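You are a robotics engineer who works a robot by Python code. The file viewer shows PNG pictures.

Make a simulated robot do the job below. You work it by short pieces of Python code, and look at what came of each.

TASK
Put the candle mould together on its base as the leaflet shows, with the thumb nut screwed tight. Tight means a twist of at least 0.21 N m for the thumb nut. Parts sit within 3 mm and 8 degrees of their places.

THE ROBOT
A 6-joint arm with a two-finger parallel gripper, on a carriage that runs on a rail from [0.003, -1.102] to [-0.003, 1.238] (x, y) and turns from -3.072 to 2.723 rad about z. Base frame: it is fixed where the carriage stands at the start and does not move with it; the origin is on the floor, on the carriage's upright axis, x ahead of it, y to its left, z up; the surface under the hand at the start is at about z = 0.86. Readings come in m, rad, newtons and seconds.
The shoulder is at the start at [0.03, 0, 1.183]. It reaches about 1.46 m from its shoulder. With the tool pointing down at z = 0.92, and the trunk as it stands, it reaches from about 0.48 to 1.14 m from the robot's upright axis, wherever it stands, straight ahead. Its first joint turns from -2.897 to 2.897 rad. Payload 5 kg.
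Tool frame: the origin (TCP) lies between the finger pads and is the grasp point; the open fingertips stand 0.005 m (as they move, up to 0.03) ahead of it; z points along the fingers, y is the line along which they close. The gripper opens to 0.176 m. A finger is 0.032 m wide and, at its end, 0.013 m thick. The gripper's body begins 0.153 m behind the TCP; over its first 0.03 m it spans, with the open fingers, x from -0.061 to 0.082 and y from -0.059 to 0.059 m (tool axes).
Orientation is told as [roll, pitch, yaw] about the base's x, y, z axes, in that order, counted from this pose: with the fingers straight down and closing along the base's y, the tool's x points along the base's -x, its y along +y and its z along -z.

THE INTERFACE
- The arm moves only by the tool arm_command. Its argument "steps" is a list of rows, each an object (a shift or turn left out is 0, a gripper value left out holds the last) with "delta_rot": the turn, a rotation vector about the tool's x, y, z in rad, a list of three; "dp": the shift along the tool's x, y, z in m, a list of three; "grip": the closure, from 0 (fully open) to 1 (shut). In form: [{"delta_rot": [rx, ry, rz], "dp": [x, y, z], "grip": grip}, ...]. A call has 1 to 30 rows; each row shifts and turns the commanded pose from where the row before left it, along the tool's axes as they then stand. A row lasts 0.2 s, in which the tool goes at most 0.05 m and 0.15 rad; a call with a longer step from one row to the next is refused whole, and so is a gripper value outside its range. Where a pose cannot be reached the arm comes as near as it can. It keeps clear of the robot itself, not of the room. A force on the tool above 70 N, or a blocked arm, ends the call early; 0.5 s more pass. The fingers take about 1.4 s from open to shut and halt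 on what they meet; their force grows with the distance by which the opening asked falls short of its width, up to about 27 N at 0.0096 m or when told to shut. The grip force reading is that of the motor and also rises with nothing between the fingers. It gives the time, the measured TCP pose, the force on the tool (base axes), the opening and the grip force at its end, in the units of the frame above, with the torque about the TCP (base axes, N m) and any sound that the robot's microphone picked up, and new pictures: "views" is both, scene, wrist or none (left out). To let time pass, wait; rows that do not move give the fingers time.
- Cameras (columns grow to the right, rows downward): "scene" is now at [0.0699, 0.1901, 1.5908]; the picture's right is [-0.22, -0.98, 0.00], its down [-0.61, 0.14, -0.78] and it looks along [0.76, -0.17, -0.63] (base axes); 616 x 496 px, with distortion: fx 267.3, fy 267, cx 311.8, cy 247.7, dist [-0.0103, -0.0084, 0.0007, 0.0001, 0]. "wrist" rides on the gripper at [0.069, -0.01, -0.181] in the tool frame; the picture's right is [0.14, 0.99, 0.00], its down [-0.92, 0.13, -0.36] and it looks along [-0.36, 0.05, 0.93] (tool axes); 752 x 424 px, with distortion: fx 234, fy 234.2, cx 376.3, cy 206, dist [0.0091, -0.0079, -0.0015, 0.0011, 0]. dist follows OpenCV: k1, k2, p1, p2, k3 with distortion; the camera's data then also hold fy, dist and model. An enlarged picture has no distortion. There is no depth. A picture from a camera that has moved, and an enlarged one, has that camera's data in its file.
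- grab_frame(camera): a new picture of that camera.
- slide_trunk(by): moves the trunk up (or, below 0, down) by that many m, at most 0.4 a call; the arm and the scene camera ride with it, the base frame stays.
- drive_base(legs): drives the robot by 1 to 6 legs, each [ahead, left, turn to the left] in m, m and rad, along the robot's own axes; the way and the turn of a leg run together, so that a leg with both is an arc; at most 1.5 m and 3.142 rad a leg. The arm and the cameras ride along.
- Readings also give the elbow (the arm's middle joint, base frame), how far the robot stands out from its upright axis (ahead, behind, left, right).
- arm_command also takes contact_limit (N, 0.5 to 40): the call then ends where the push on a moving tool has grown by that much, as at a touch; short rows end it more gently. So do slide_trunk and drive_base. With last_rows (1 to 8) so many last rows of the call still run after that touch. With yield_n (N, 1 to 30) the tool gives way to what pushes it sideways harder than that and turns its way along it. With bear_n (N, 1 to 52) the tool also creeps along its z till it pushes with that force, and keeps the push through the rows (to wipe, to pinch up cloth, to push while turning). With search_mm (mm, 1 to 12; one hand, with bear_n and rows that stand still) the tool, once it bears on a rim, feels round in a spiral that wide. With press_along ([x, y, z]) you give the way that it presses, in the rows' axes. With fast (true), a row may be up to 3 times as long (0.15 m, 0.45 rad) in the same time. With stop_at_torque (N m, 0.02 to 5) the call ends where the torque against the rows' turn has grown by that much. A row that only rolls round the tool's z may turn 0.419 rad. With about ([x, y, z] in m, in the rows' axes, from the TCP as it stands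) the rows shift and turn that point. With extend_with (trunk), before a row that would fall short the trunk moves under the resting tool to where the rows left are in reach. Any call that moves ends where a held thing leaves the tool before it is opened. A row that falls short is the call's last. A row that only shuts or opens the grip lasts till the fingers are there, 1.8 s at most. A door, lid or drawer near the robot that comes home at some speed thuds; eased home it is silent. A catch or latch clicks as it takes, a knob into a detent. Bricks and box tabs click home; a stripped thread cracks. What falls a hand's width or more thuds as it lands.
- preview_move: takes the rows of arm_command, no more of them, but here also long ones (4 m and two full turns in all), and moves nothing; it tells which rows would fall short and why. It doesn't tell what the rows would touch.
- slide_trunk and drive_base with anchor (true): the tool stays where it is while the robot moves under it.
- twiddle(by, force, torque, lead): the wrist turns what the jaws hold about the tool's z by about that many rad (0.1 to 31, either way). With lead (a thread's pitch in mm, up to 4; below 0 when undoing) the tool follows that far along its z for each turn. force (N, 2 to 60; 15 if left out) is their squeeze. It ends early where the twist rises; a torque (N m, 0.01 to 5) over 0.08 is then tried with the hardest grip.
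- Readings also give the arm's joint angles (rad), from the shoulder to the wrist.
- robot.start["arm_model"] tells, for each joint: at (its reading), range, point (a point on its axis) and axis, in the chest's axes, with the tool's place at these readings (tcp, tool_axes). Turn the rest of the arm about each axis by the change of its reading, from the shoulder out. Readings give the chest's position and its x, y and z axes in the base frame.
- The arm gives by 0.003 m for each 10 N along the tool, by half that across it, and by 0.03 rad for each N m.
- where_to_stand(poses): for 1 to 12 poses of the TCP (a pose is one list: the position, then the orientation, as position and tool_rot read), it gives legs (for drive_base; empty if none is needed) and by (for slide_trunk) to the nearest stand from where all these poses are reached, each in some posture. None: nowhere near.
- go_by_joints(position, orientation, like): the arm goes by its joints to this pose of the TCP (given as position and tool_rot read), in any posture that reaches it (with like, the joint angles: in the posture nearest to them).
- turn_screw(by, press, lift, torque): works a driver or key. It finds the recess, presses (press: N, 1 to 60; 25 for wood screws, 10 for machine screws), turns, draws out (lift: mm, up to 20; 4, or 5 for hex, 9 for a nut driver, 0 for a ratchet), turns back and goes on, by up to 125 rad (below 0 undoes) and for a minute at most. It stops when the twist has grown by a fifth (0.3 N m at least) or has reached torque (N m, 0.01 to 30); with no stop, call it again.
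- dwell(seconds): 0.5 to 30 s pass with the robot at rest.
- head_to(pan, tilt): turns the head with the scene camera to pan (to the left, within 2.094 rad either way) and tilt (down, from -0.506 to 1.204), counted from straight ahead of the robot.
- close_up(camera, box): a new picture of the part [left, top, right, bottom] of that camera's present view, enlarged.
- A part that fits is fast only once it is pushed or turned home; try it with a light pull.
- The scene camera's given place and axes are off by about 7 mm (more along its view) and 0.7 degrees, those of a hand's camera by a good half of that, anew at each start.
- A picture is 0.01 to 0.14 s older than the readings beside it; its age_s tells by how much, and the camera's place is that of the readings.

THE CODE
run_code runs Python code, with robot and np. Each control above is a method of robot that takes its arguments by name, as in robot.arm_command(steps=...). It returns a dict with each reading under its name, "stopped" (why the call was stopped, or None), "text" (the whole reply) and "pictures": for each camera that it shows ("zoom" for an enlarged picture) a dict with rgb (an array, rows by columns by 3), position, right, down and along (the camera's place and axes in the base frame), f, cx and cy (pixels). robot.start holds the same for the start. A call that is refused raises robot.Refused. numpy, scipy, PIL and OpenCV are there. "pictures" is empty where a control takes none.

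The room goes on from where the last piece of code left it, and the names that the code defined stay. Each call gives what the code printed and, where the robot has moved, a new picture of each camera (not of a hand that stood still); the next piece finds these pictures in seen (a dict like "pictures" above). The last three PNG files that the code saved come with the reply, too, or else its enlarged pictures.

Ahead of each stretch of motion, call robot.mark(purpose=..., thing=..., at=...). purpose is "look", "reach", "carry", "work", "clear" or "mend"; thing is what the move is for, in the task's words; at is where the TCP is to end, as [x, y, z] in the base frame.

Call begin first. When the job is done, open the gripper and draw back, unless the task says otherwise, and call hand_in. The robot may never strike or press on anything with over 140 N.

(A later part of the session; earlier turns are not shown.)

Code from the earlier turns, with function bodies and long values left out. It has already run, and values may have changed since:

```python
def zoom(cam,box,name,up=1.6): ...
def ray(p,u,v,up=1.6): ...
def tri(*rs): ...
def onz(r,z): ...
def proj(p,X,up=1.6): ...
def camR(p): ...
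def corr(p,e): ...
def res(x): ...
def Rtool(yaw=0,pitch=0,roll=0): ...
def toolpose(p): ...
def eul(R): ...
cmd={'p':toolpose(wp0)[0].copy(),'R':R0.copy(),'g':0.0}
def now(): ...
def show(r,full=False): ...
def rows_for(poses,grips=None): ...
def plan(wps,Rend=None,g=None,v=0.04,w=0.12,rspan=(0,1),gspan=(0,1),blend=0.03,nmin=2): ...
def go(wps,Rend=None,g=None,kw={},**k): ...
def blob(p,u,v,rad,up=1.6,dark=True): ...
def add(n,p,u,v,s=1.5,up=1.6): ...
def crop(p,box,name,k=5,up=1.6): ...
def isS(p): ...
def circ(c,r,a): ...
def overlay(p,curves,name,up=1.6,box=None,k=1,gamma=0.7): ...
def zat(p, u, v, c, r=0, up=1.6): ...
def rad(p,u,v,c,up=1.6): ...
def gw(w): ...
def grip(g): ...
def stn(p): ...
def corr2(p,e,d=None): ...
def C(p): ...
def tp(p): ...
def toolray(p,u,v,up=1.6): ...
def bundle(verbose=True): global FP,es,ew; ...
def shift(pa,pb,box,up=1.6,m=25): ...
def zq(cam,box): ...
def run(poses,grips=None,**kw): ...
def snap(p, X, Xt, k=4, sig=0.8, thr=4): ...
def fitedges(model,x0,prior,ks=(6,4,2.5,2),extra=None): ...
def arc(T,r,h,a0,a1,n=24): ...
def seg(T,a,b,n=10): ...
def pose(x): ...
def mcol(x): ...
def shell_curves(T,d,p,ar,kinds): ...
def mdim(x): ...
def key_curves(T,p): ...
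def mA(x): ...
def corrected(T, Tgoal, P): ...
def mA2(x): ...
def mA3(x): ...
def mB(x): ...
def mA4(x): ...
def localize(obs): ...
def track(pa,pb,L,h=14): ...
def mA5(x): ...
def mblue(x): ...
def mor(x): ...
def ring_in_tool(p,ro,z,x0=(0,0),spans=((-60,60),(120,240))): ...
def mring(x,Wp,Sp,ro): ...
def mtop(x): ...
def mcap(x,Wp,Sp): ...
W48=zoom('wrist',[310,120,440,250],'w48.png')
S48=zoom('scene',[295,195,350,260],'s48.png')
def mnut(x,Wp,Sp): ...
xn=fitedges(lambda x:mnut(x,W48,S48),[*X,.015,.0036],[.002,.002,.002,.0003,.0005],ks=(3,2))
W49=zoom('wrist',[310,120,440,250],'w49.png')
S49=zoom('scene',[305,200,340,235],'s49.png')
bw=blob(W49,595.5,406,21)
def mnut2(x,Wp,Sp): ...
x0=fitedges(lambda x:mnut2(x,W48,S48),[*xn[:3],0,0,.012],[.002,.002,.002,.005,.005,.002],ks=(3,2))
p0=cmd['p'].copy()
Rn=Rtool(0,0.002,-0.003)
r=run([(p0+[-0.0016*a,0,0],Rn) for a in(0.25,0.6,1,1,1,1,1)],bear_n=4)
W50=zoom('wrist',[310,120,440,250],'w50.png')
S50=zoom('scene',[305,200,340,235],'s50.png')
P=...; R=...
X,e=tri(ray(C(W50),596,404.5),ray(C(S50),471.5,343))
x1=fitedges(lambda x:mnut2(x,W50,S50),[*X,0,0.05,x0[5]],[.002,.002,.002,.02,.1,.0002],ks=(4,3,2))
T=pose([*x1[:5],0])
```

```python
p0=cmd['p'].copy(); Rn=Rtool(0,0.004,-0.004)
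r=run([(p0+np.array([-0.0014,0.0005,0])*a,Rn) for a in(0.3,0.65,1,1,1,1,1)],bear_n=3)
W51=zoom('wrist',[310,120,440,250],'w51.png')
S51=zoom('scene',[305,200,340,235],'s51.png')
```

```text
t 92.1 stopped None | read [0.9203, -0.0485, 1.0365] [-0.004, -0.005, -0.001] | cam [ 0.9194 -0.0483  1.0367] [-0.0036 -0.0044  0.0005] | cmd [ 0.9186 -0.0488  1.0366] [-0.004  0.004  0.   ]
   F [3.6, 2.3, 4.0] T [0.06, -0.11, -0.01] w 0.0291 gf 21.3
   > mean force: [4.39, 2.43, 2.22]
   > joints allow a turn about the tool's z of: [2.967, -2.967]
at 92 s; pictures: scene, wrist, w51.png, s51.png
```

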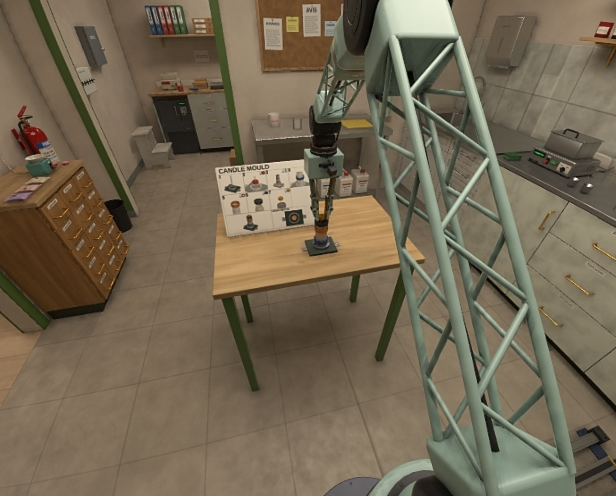

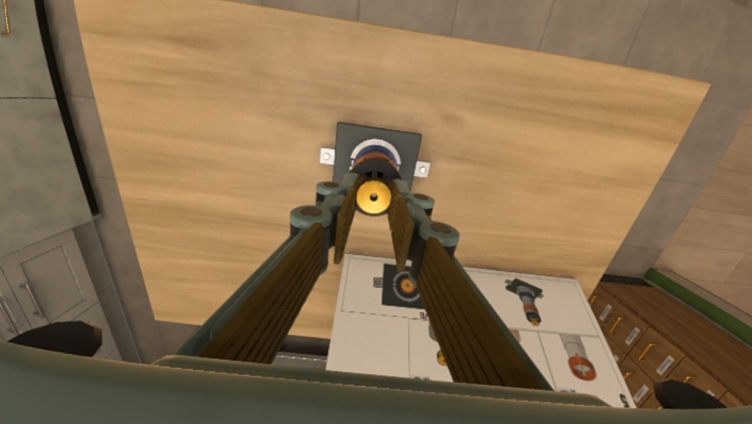

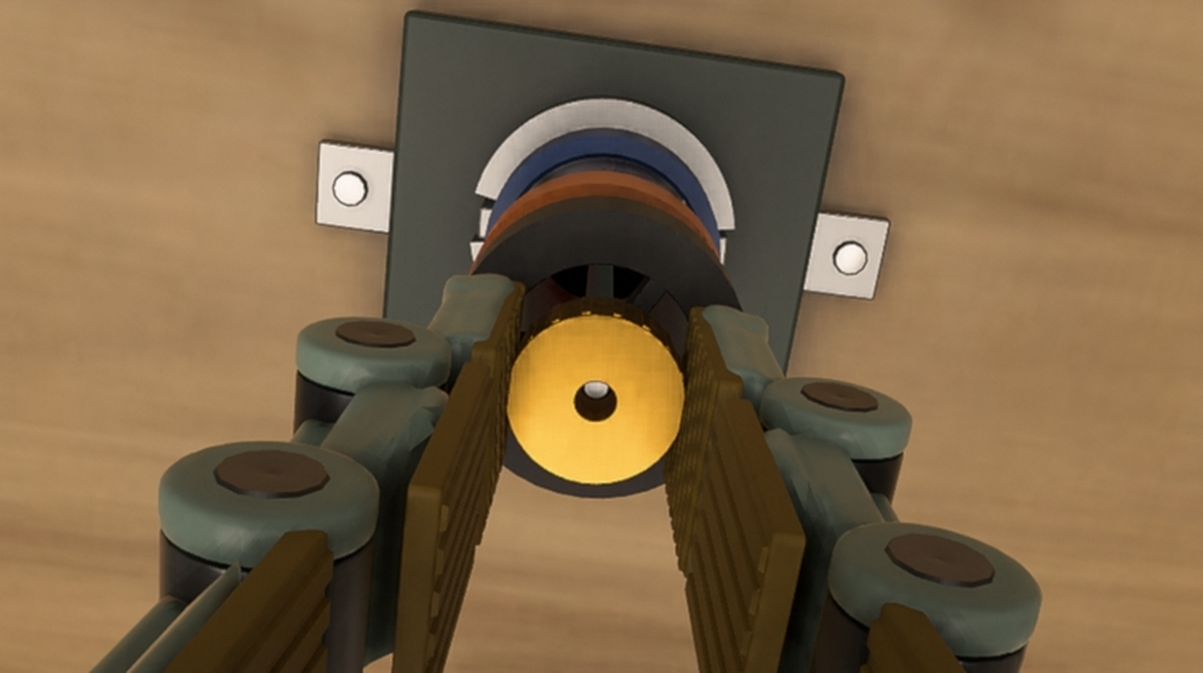

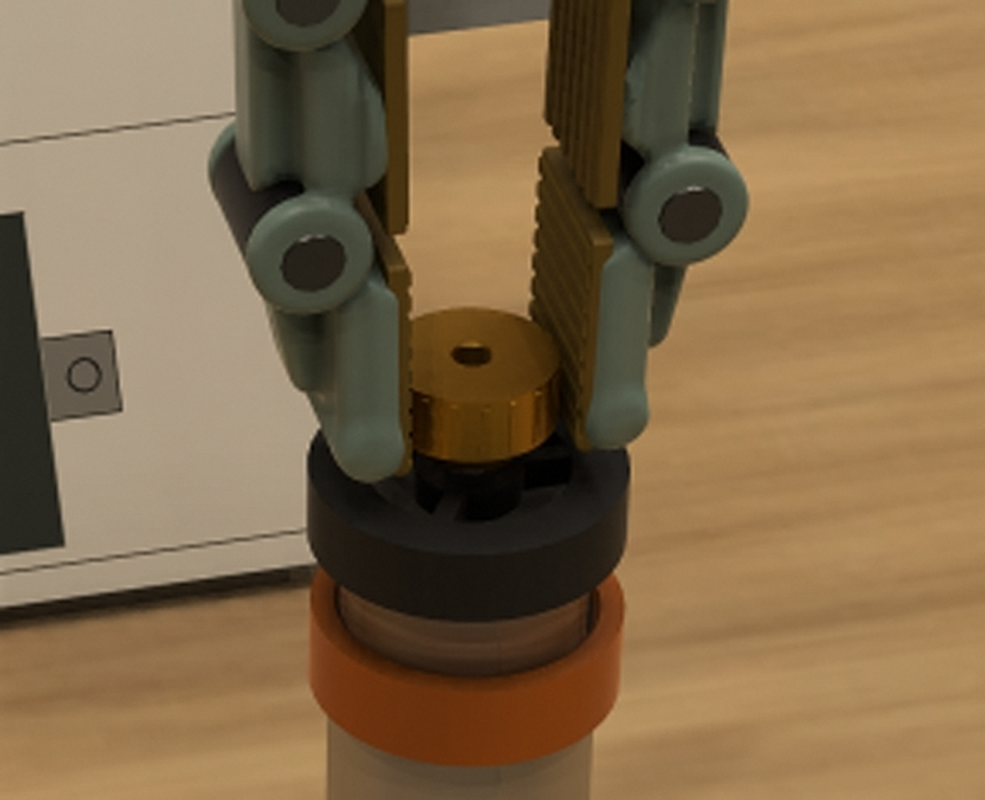

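```python
def nutpose(Wp,Sp,Wref,L,hs):
    obs=track(Wref,Wp,L); P,R=localize(obs)
    X,e=tri(ray(C(Wp),*blob(Wp,595.5,402,21)),ray(C(Sp),*hs))
    x=fitedges(lambda x:mnut2(x,Wp,Sp),[*X,0,0.0,.0119],[.002,.002,.002,.03,.05,.0002],ks=(4,3,2))
    print('TCP',P,eul(R),'nut top',x[:3],'lean deg',np.degrees(x[3:5]),'gap mm',(x[2]-.018-1.0017)*1000); return x,[(n,u,v,s) for n,_,u,v,s in obs]
x1,Lw=nutpose(W51,S51,W50,[('screwR',350,187,1),('screwL',848,256.5,1),('slot Ln',734.5,227,1.5),('slot Rn',474,191,1.5)],(471,354))
```

```text
loc [ 0.0007 -0.0006  0.0002 -0.0005 -0.0005  0.0002] [-0.5  0.3  0.3  0.2 -1.  -0.2  0.7  0.2]
edges [(24, 0.13), (24, 0.26), (24, 0.17), (21, 0.29), (24, 0.24), (19, 0.28), (24, 0.16)]
TCP [ 0.9201 -0.0489  1.0369] [-0.0041 -0.005   0.0007] nut top [ 0.9202 -0.0491  1.0235] lean deg [0.3048 0.2924] gap mm 3.7571068743296188
at 92 s; pictures: none, as the robot has not moved
```

```python
p0=cmd['p'].copy(); Rn=Rtool(0,0.006,-0.002)
r=run([(p0+np.array([0.0008,0.0005,0])*a,Rn) for a in(0.5,1,1,1,1)],bear_n=3)
```

```text
t 93.3 stopped None | read [0.9204, -0.0485, 1.0365] [-0.001, -0.002, -0.001] | cam [ 0.92   -0.0492  1.0366] [-0.0013 -0.0004 -0.0006] | cmd [ 0.9194 -0.0483  1.0366] [-0.002  0.006  0.   ]
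   F [2.7, -0.3, 3.2] T [0.04, -0.13, -0.03] w 0.0291 gf 21.4
   > mean force: [3.7, 0.47, 2.31]
   > joints allow a turn about the tool's z of: [2.967, -2.967]
at 93 s; pictures: scene, wrist
```

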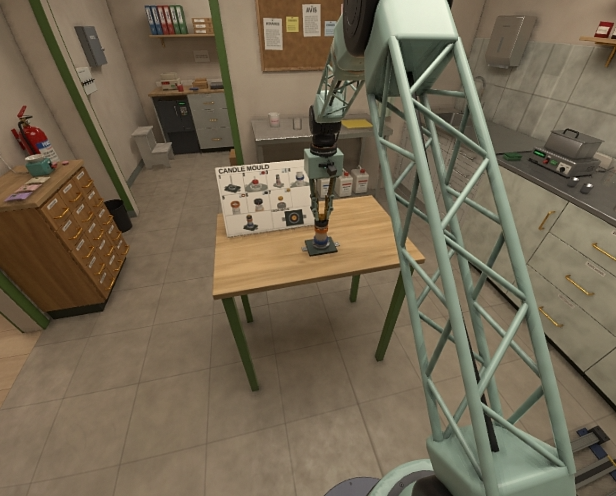

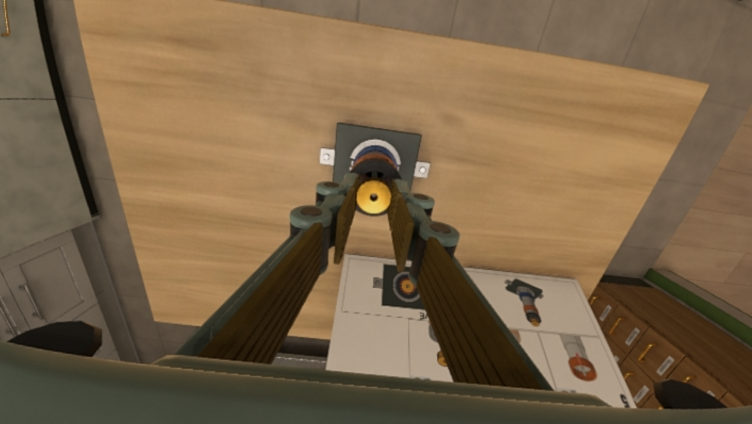

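```python
robot.mark(purpose='work',thing='thumb nut',at=[0.92,-0.049,1.033])
r=robot.twiddle(by=12.5,force=15,torque=0.30,lead=1.0); show(r)
W52=zoom('wrist',[310,120,440,250],'w52.png')
S52=zoom('scene',[305,200,340,235],'s52.png')
```

```text
t 138.4 stopped None | read [0.921, -0.0503, 1.0345] [-0.005, 0.018, 0.056] | cam [ 0.9198 -0.0497  1.035 ] [-0.0054  0.0174  0.059 ] | cmd [ 0.9194 -0.0483  1.0366] [-0.002  0.006  0.   ]
   F [0.7, 1.1, -0.5] T [-0.01, -0.02, 0.02] w 0.0443 gf 0.1
   > mean force: [0.21, 0.19, -0.08]
   > fingers rolled: 12.497
   > strokes: 6
at 138 s; pictures: scene, wrist, w52.png, s52.png
```

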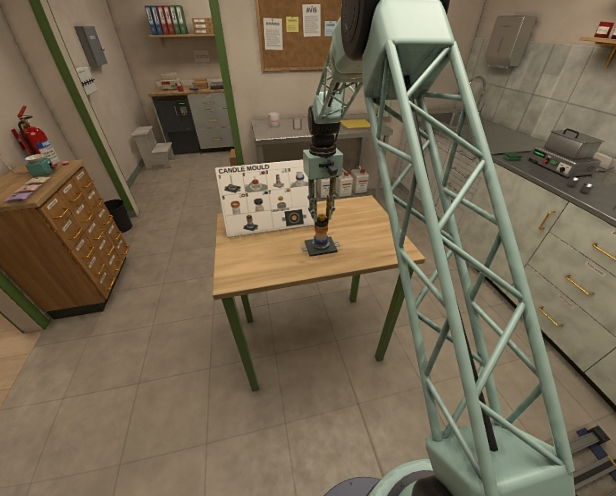

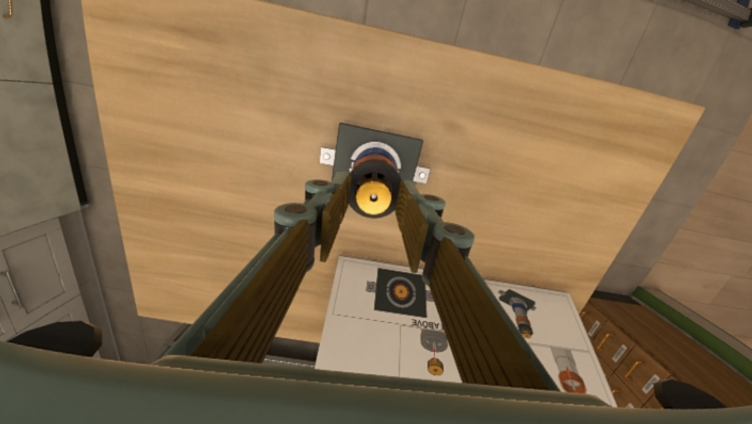

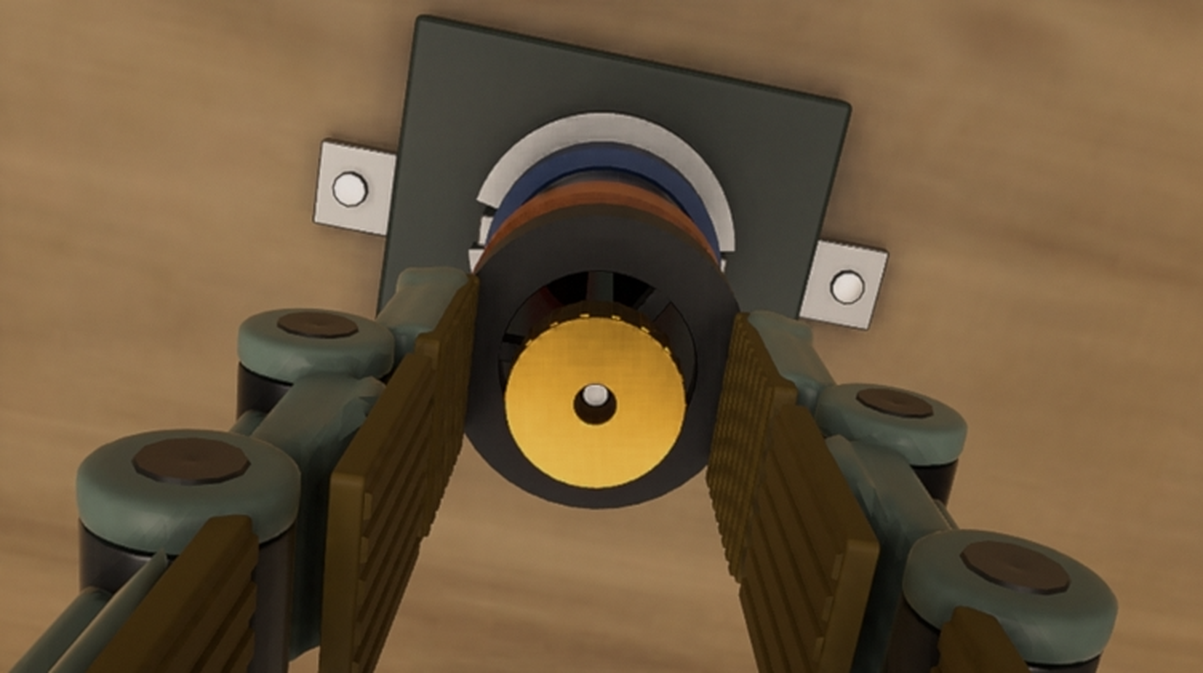

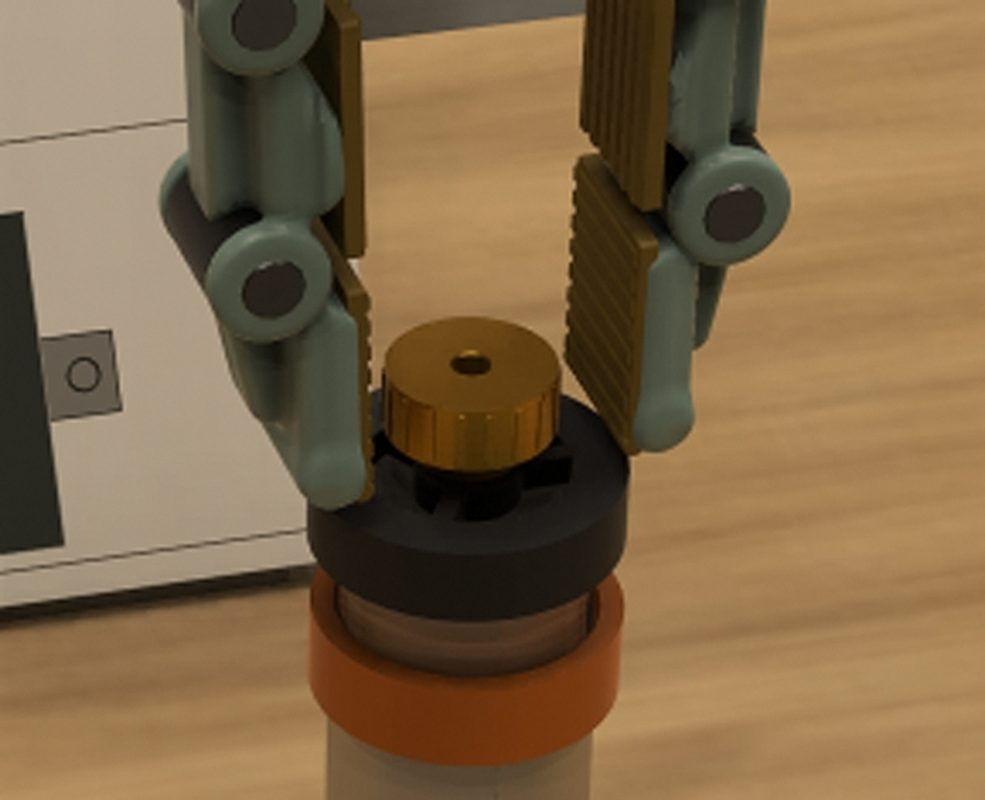

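```python
P,R=localize([('screwR',W52,350,188.5,1),('screwL',W52,847,287,1),('slot Ln',W52,735,250.5,1.5),('slot Rn',W52,476,199.5,1.5)])
X,e=tri(ray(C(W52),595,404),ray(C(S52),470.5,363)); print('nut top',X,e,'gap mm',(X[2]-.018-1.0017)*1000)
robot.mark(purpose='work',thing='thumb nut',at=[0.92,-0.049,1.033])
r=robot.twiddle(by=20,force=15,torque=0.30,lead=1.0); show(r)
W53=zoom('wrist',[310,120,440,250],'w53.png')
S53=zoom('scene',[305,200,340,235],'s53.png')
```

```text
loc [ 0.0002  0.0005 -0.0003  0.0004 -0.0002 -0.0001] [ 0.3  0.1 -0.1  0.1 -0.7 -0.2  0.8  0.1]
nut top [ 0.9201 -0.0491  1.0217] [0.2, 0.2] gap mm 1.9731662518618354
t 190.5 stopped the twist at the wrist rose to the torque asked for | read [0.9217, -0.0491, 1.0312] [-0.012, 0.02, 0.444] | cam [ 0.9205 -0.0473  1.0312] [-0.0108  0.0192  0.4464] | cmd [ 0.9194 -0.0483  1.0366] [-0.002  0.006  0.   ]
   F [1.7, -0.4, 0.7] T [-0.04, -0.03, -0.01] w 0.0443 gf 0.0
   > mean force: [0.09, -0.1, -0.55]
   > fingers rolled: 13.02
   > strokes: 7
   > stopped: the twist at the wrist rose to the torque asked for
at 191 s; pictures: scene, wrist, w53.png, s53.png
```

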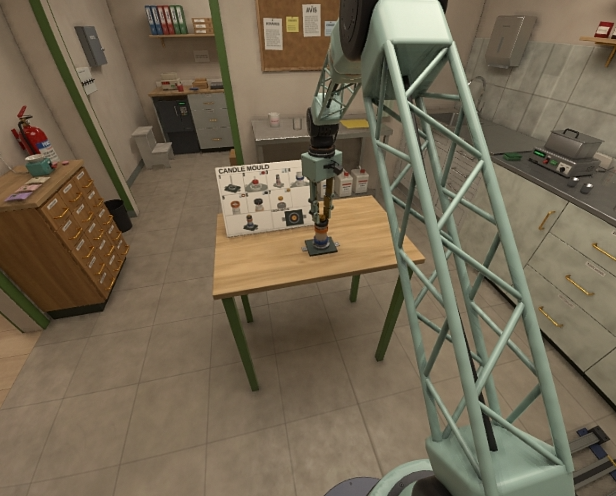

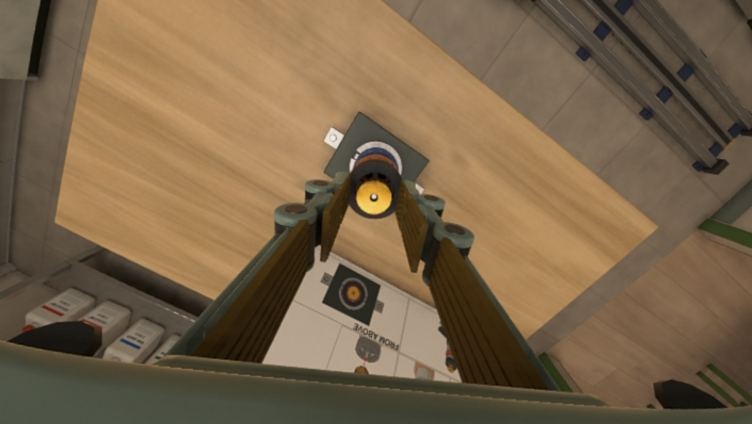

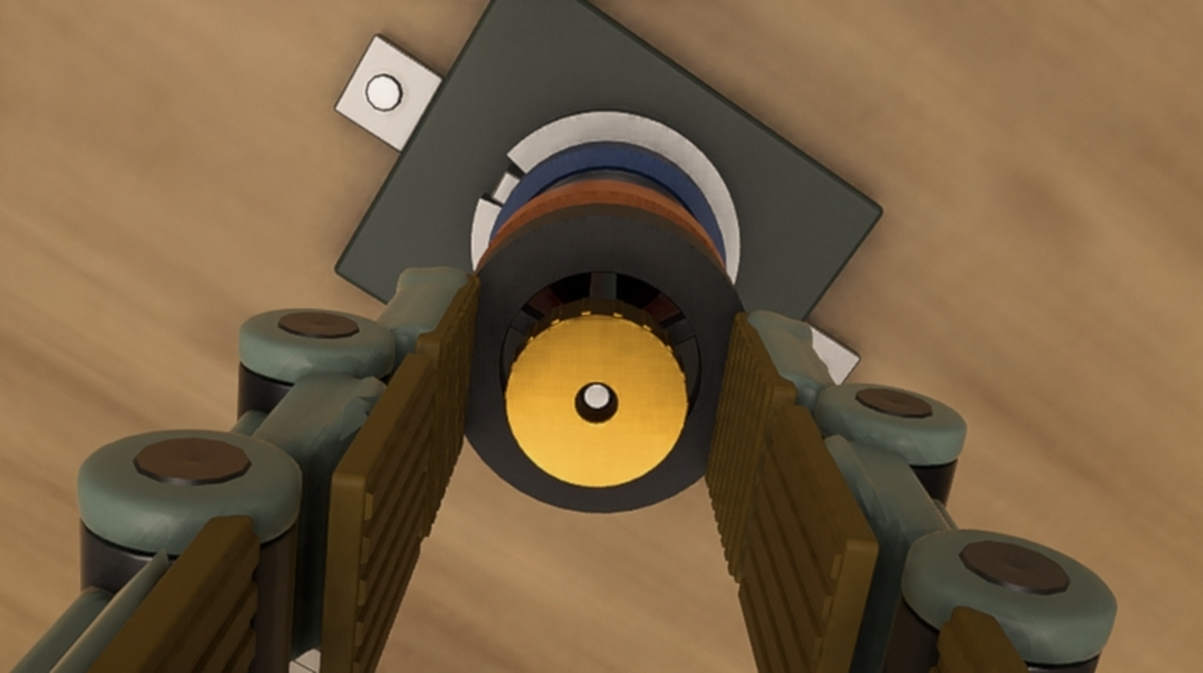

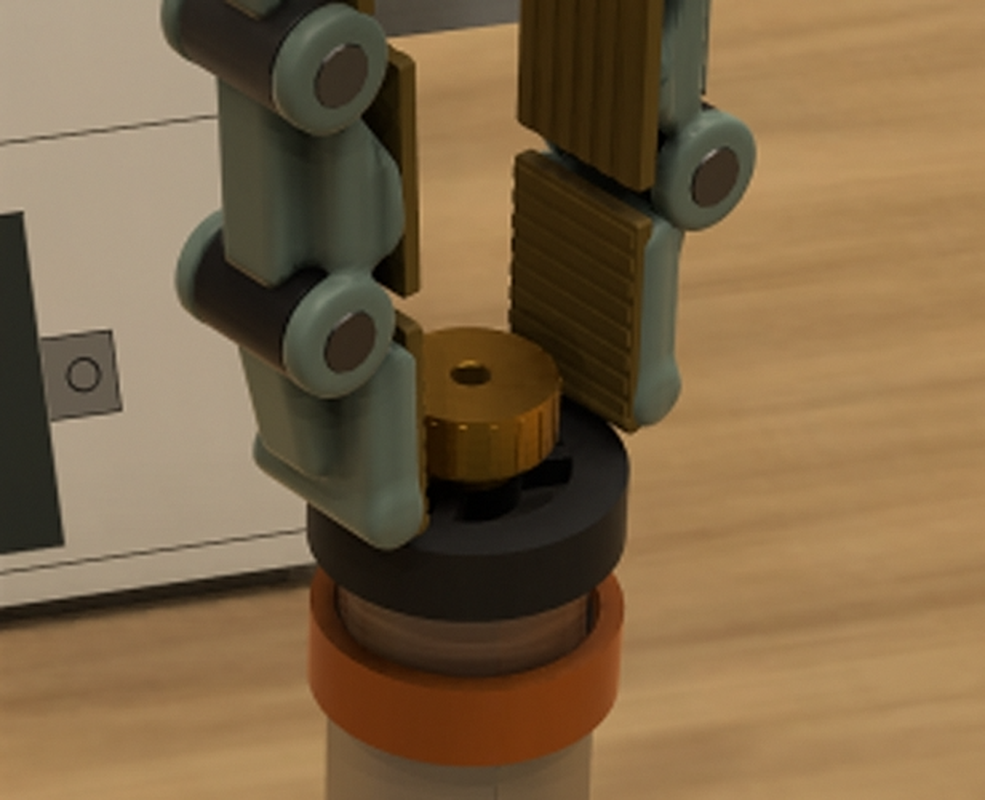

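```python
P,R=localize([('screwR',W53,384,92.5,1),('slot Rn',W53,506,154.5,1.5),('slot Rf',W53,479,198,1.5),('corner nearL',W53,881,210,2.5)])
X,e=tri(ray(C(W53),596.5,402.5),ray(C(S53),470,373)); print('nut top',X,e,'gap mm',(X[2]-.018-1.0017)*1000,'fingertips above cap mm',(P[2]-.026-1.0017)*1000)
cmd['p'],cmd['R']=now(); cmd['g']=gw(0.044); p=cmd['p']
robot.mark(purpose='clear',thing='thumb nut',at=[0.84,-0.12,1.17])
r=go([[p[0],p[1],1.10],[0.84,-0.12,1.17]],g=0.0,gspan=(0.1,0.95),blend=0.04,v=0.03)
S54=zoom('scene',[300,207,345,257],'s54.png')
S55=zoom('scene',[205,150,430,305],'s55.png')
W54=zoom('wrist',[380,140,560,300],'w54.png')
```

```text
loc [ 0.0003 -0.0012  0.0002 -0.001  -0.0002 -0.    ] [-0.7 -0.2 -0.  -0.   0.3 -0.2 -0.2  0.4]
nut top [ 0.9201 -0.0489  1.0197] [0.0, 0.0] gap mm 0.03541473890300573 fingertips above cap mm 3.678377178412573
t 192.7 stopped None | read [0.8409, -0.1228, 1.1692] [-0.01, 0.014, 0.445] | cam [ 0.8417 -0.1209  1.1693] [-0.0117  0.0139  0.4452] | cmd [ 0.84 -0.12  1.17] [-0.0108  0.0192  0.4464]
   F [0.1, -0.3, -0.1] T [0.0, -0.06, 0.02] w 0.176 gf 0.2
   > joints allow a turn about the tool's z of: [3.491, -2.443]
at 193 s; pictures: scene, wrist, s54.png, s55.png, w54.png
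```

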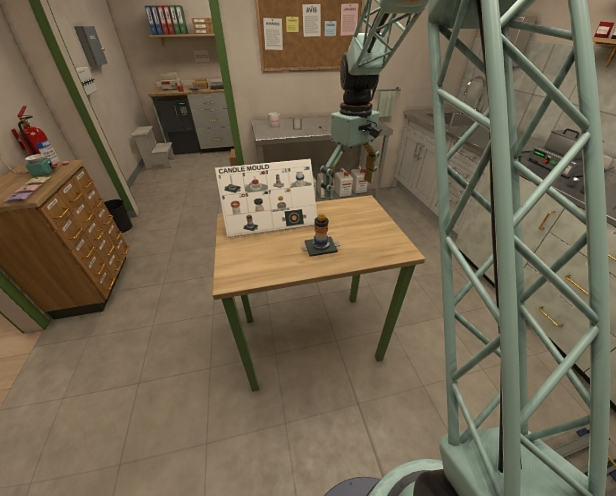

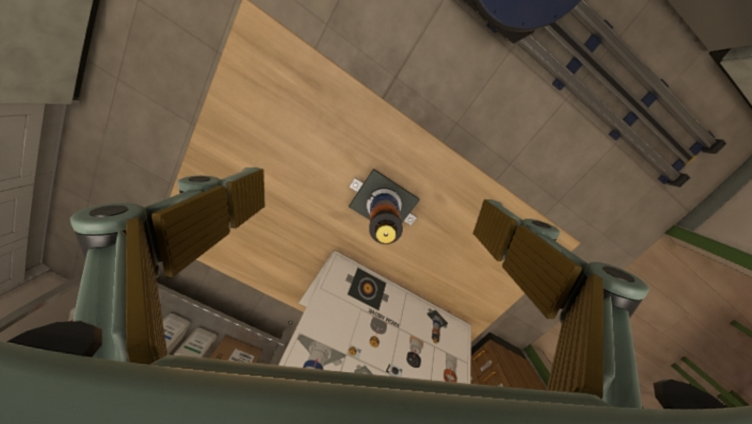

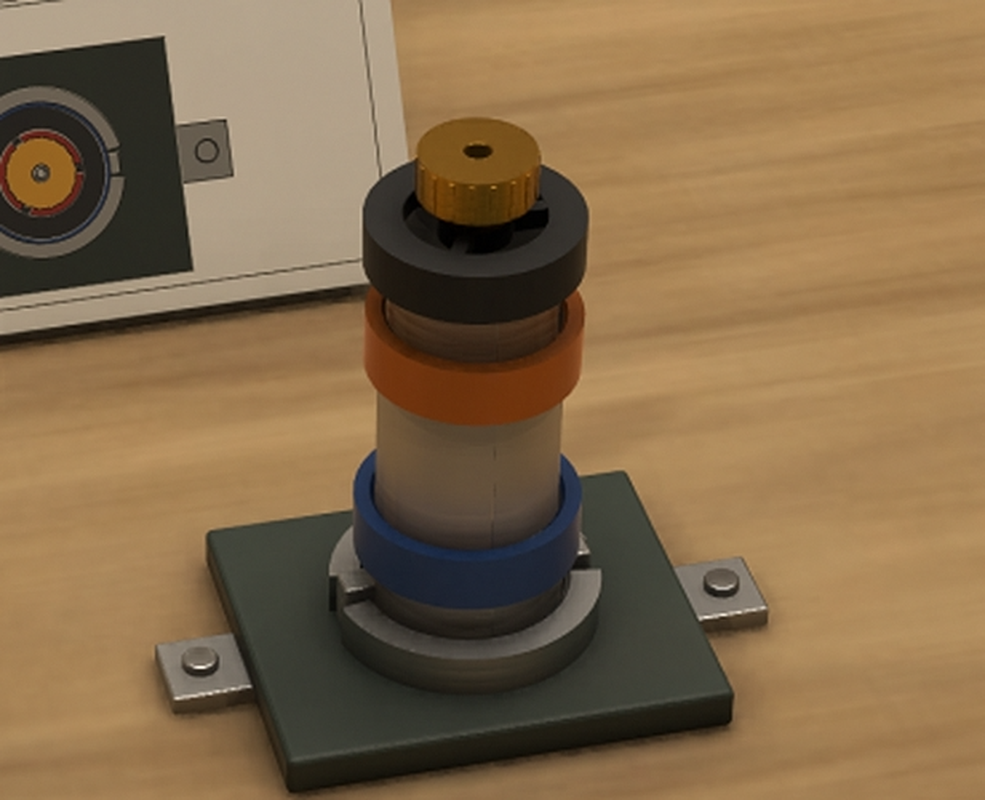

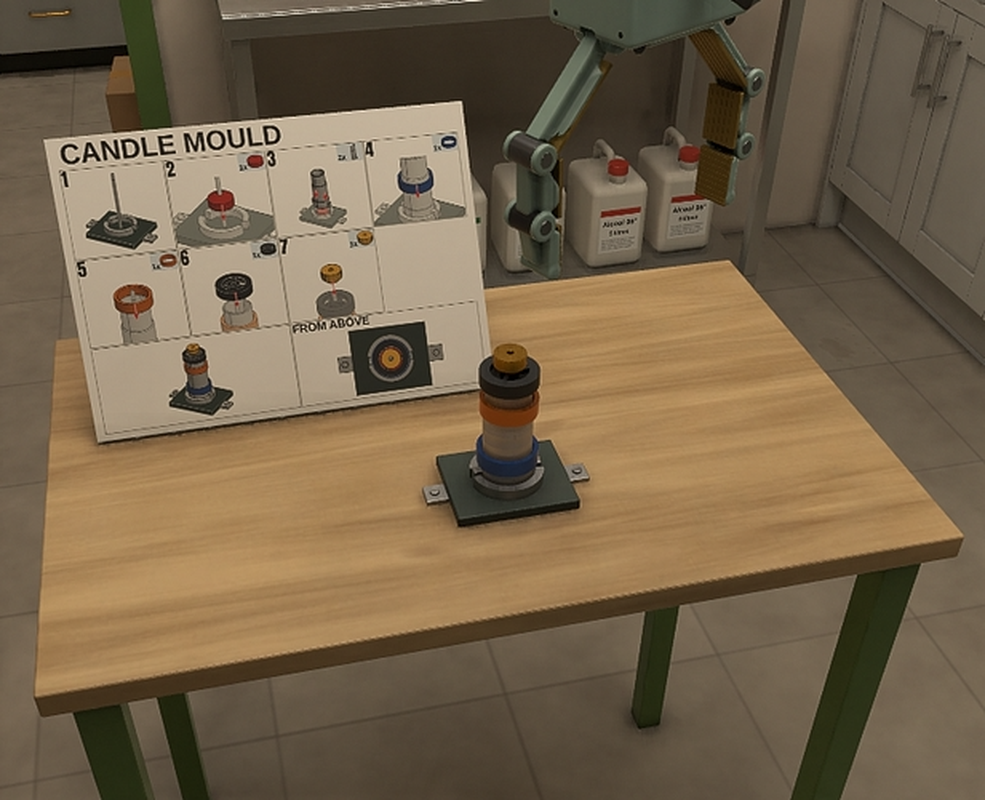

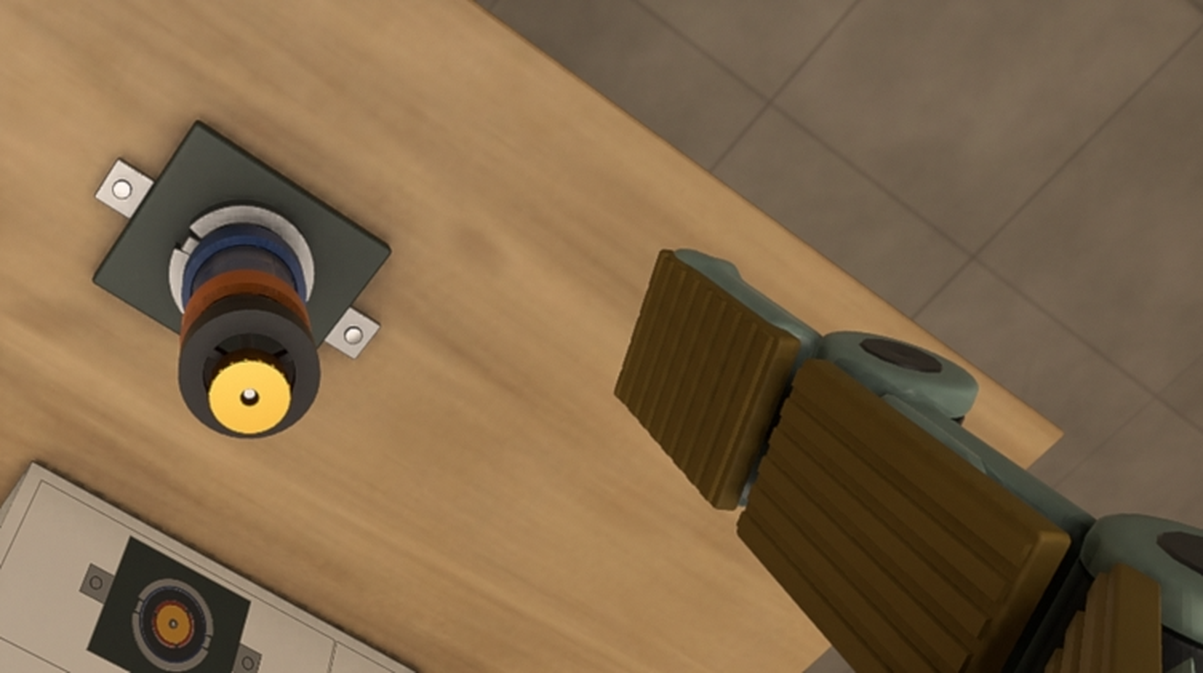

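Request:
hand_in()

```text
Handed in.
```

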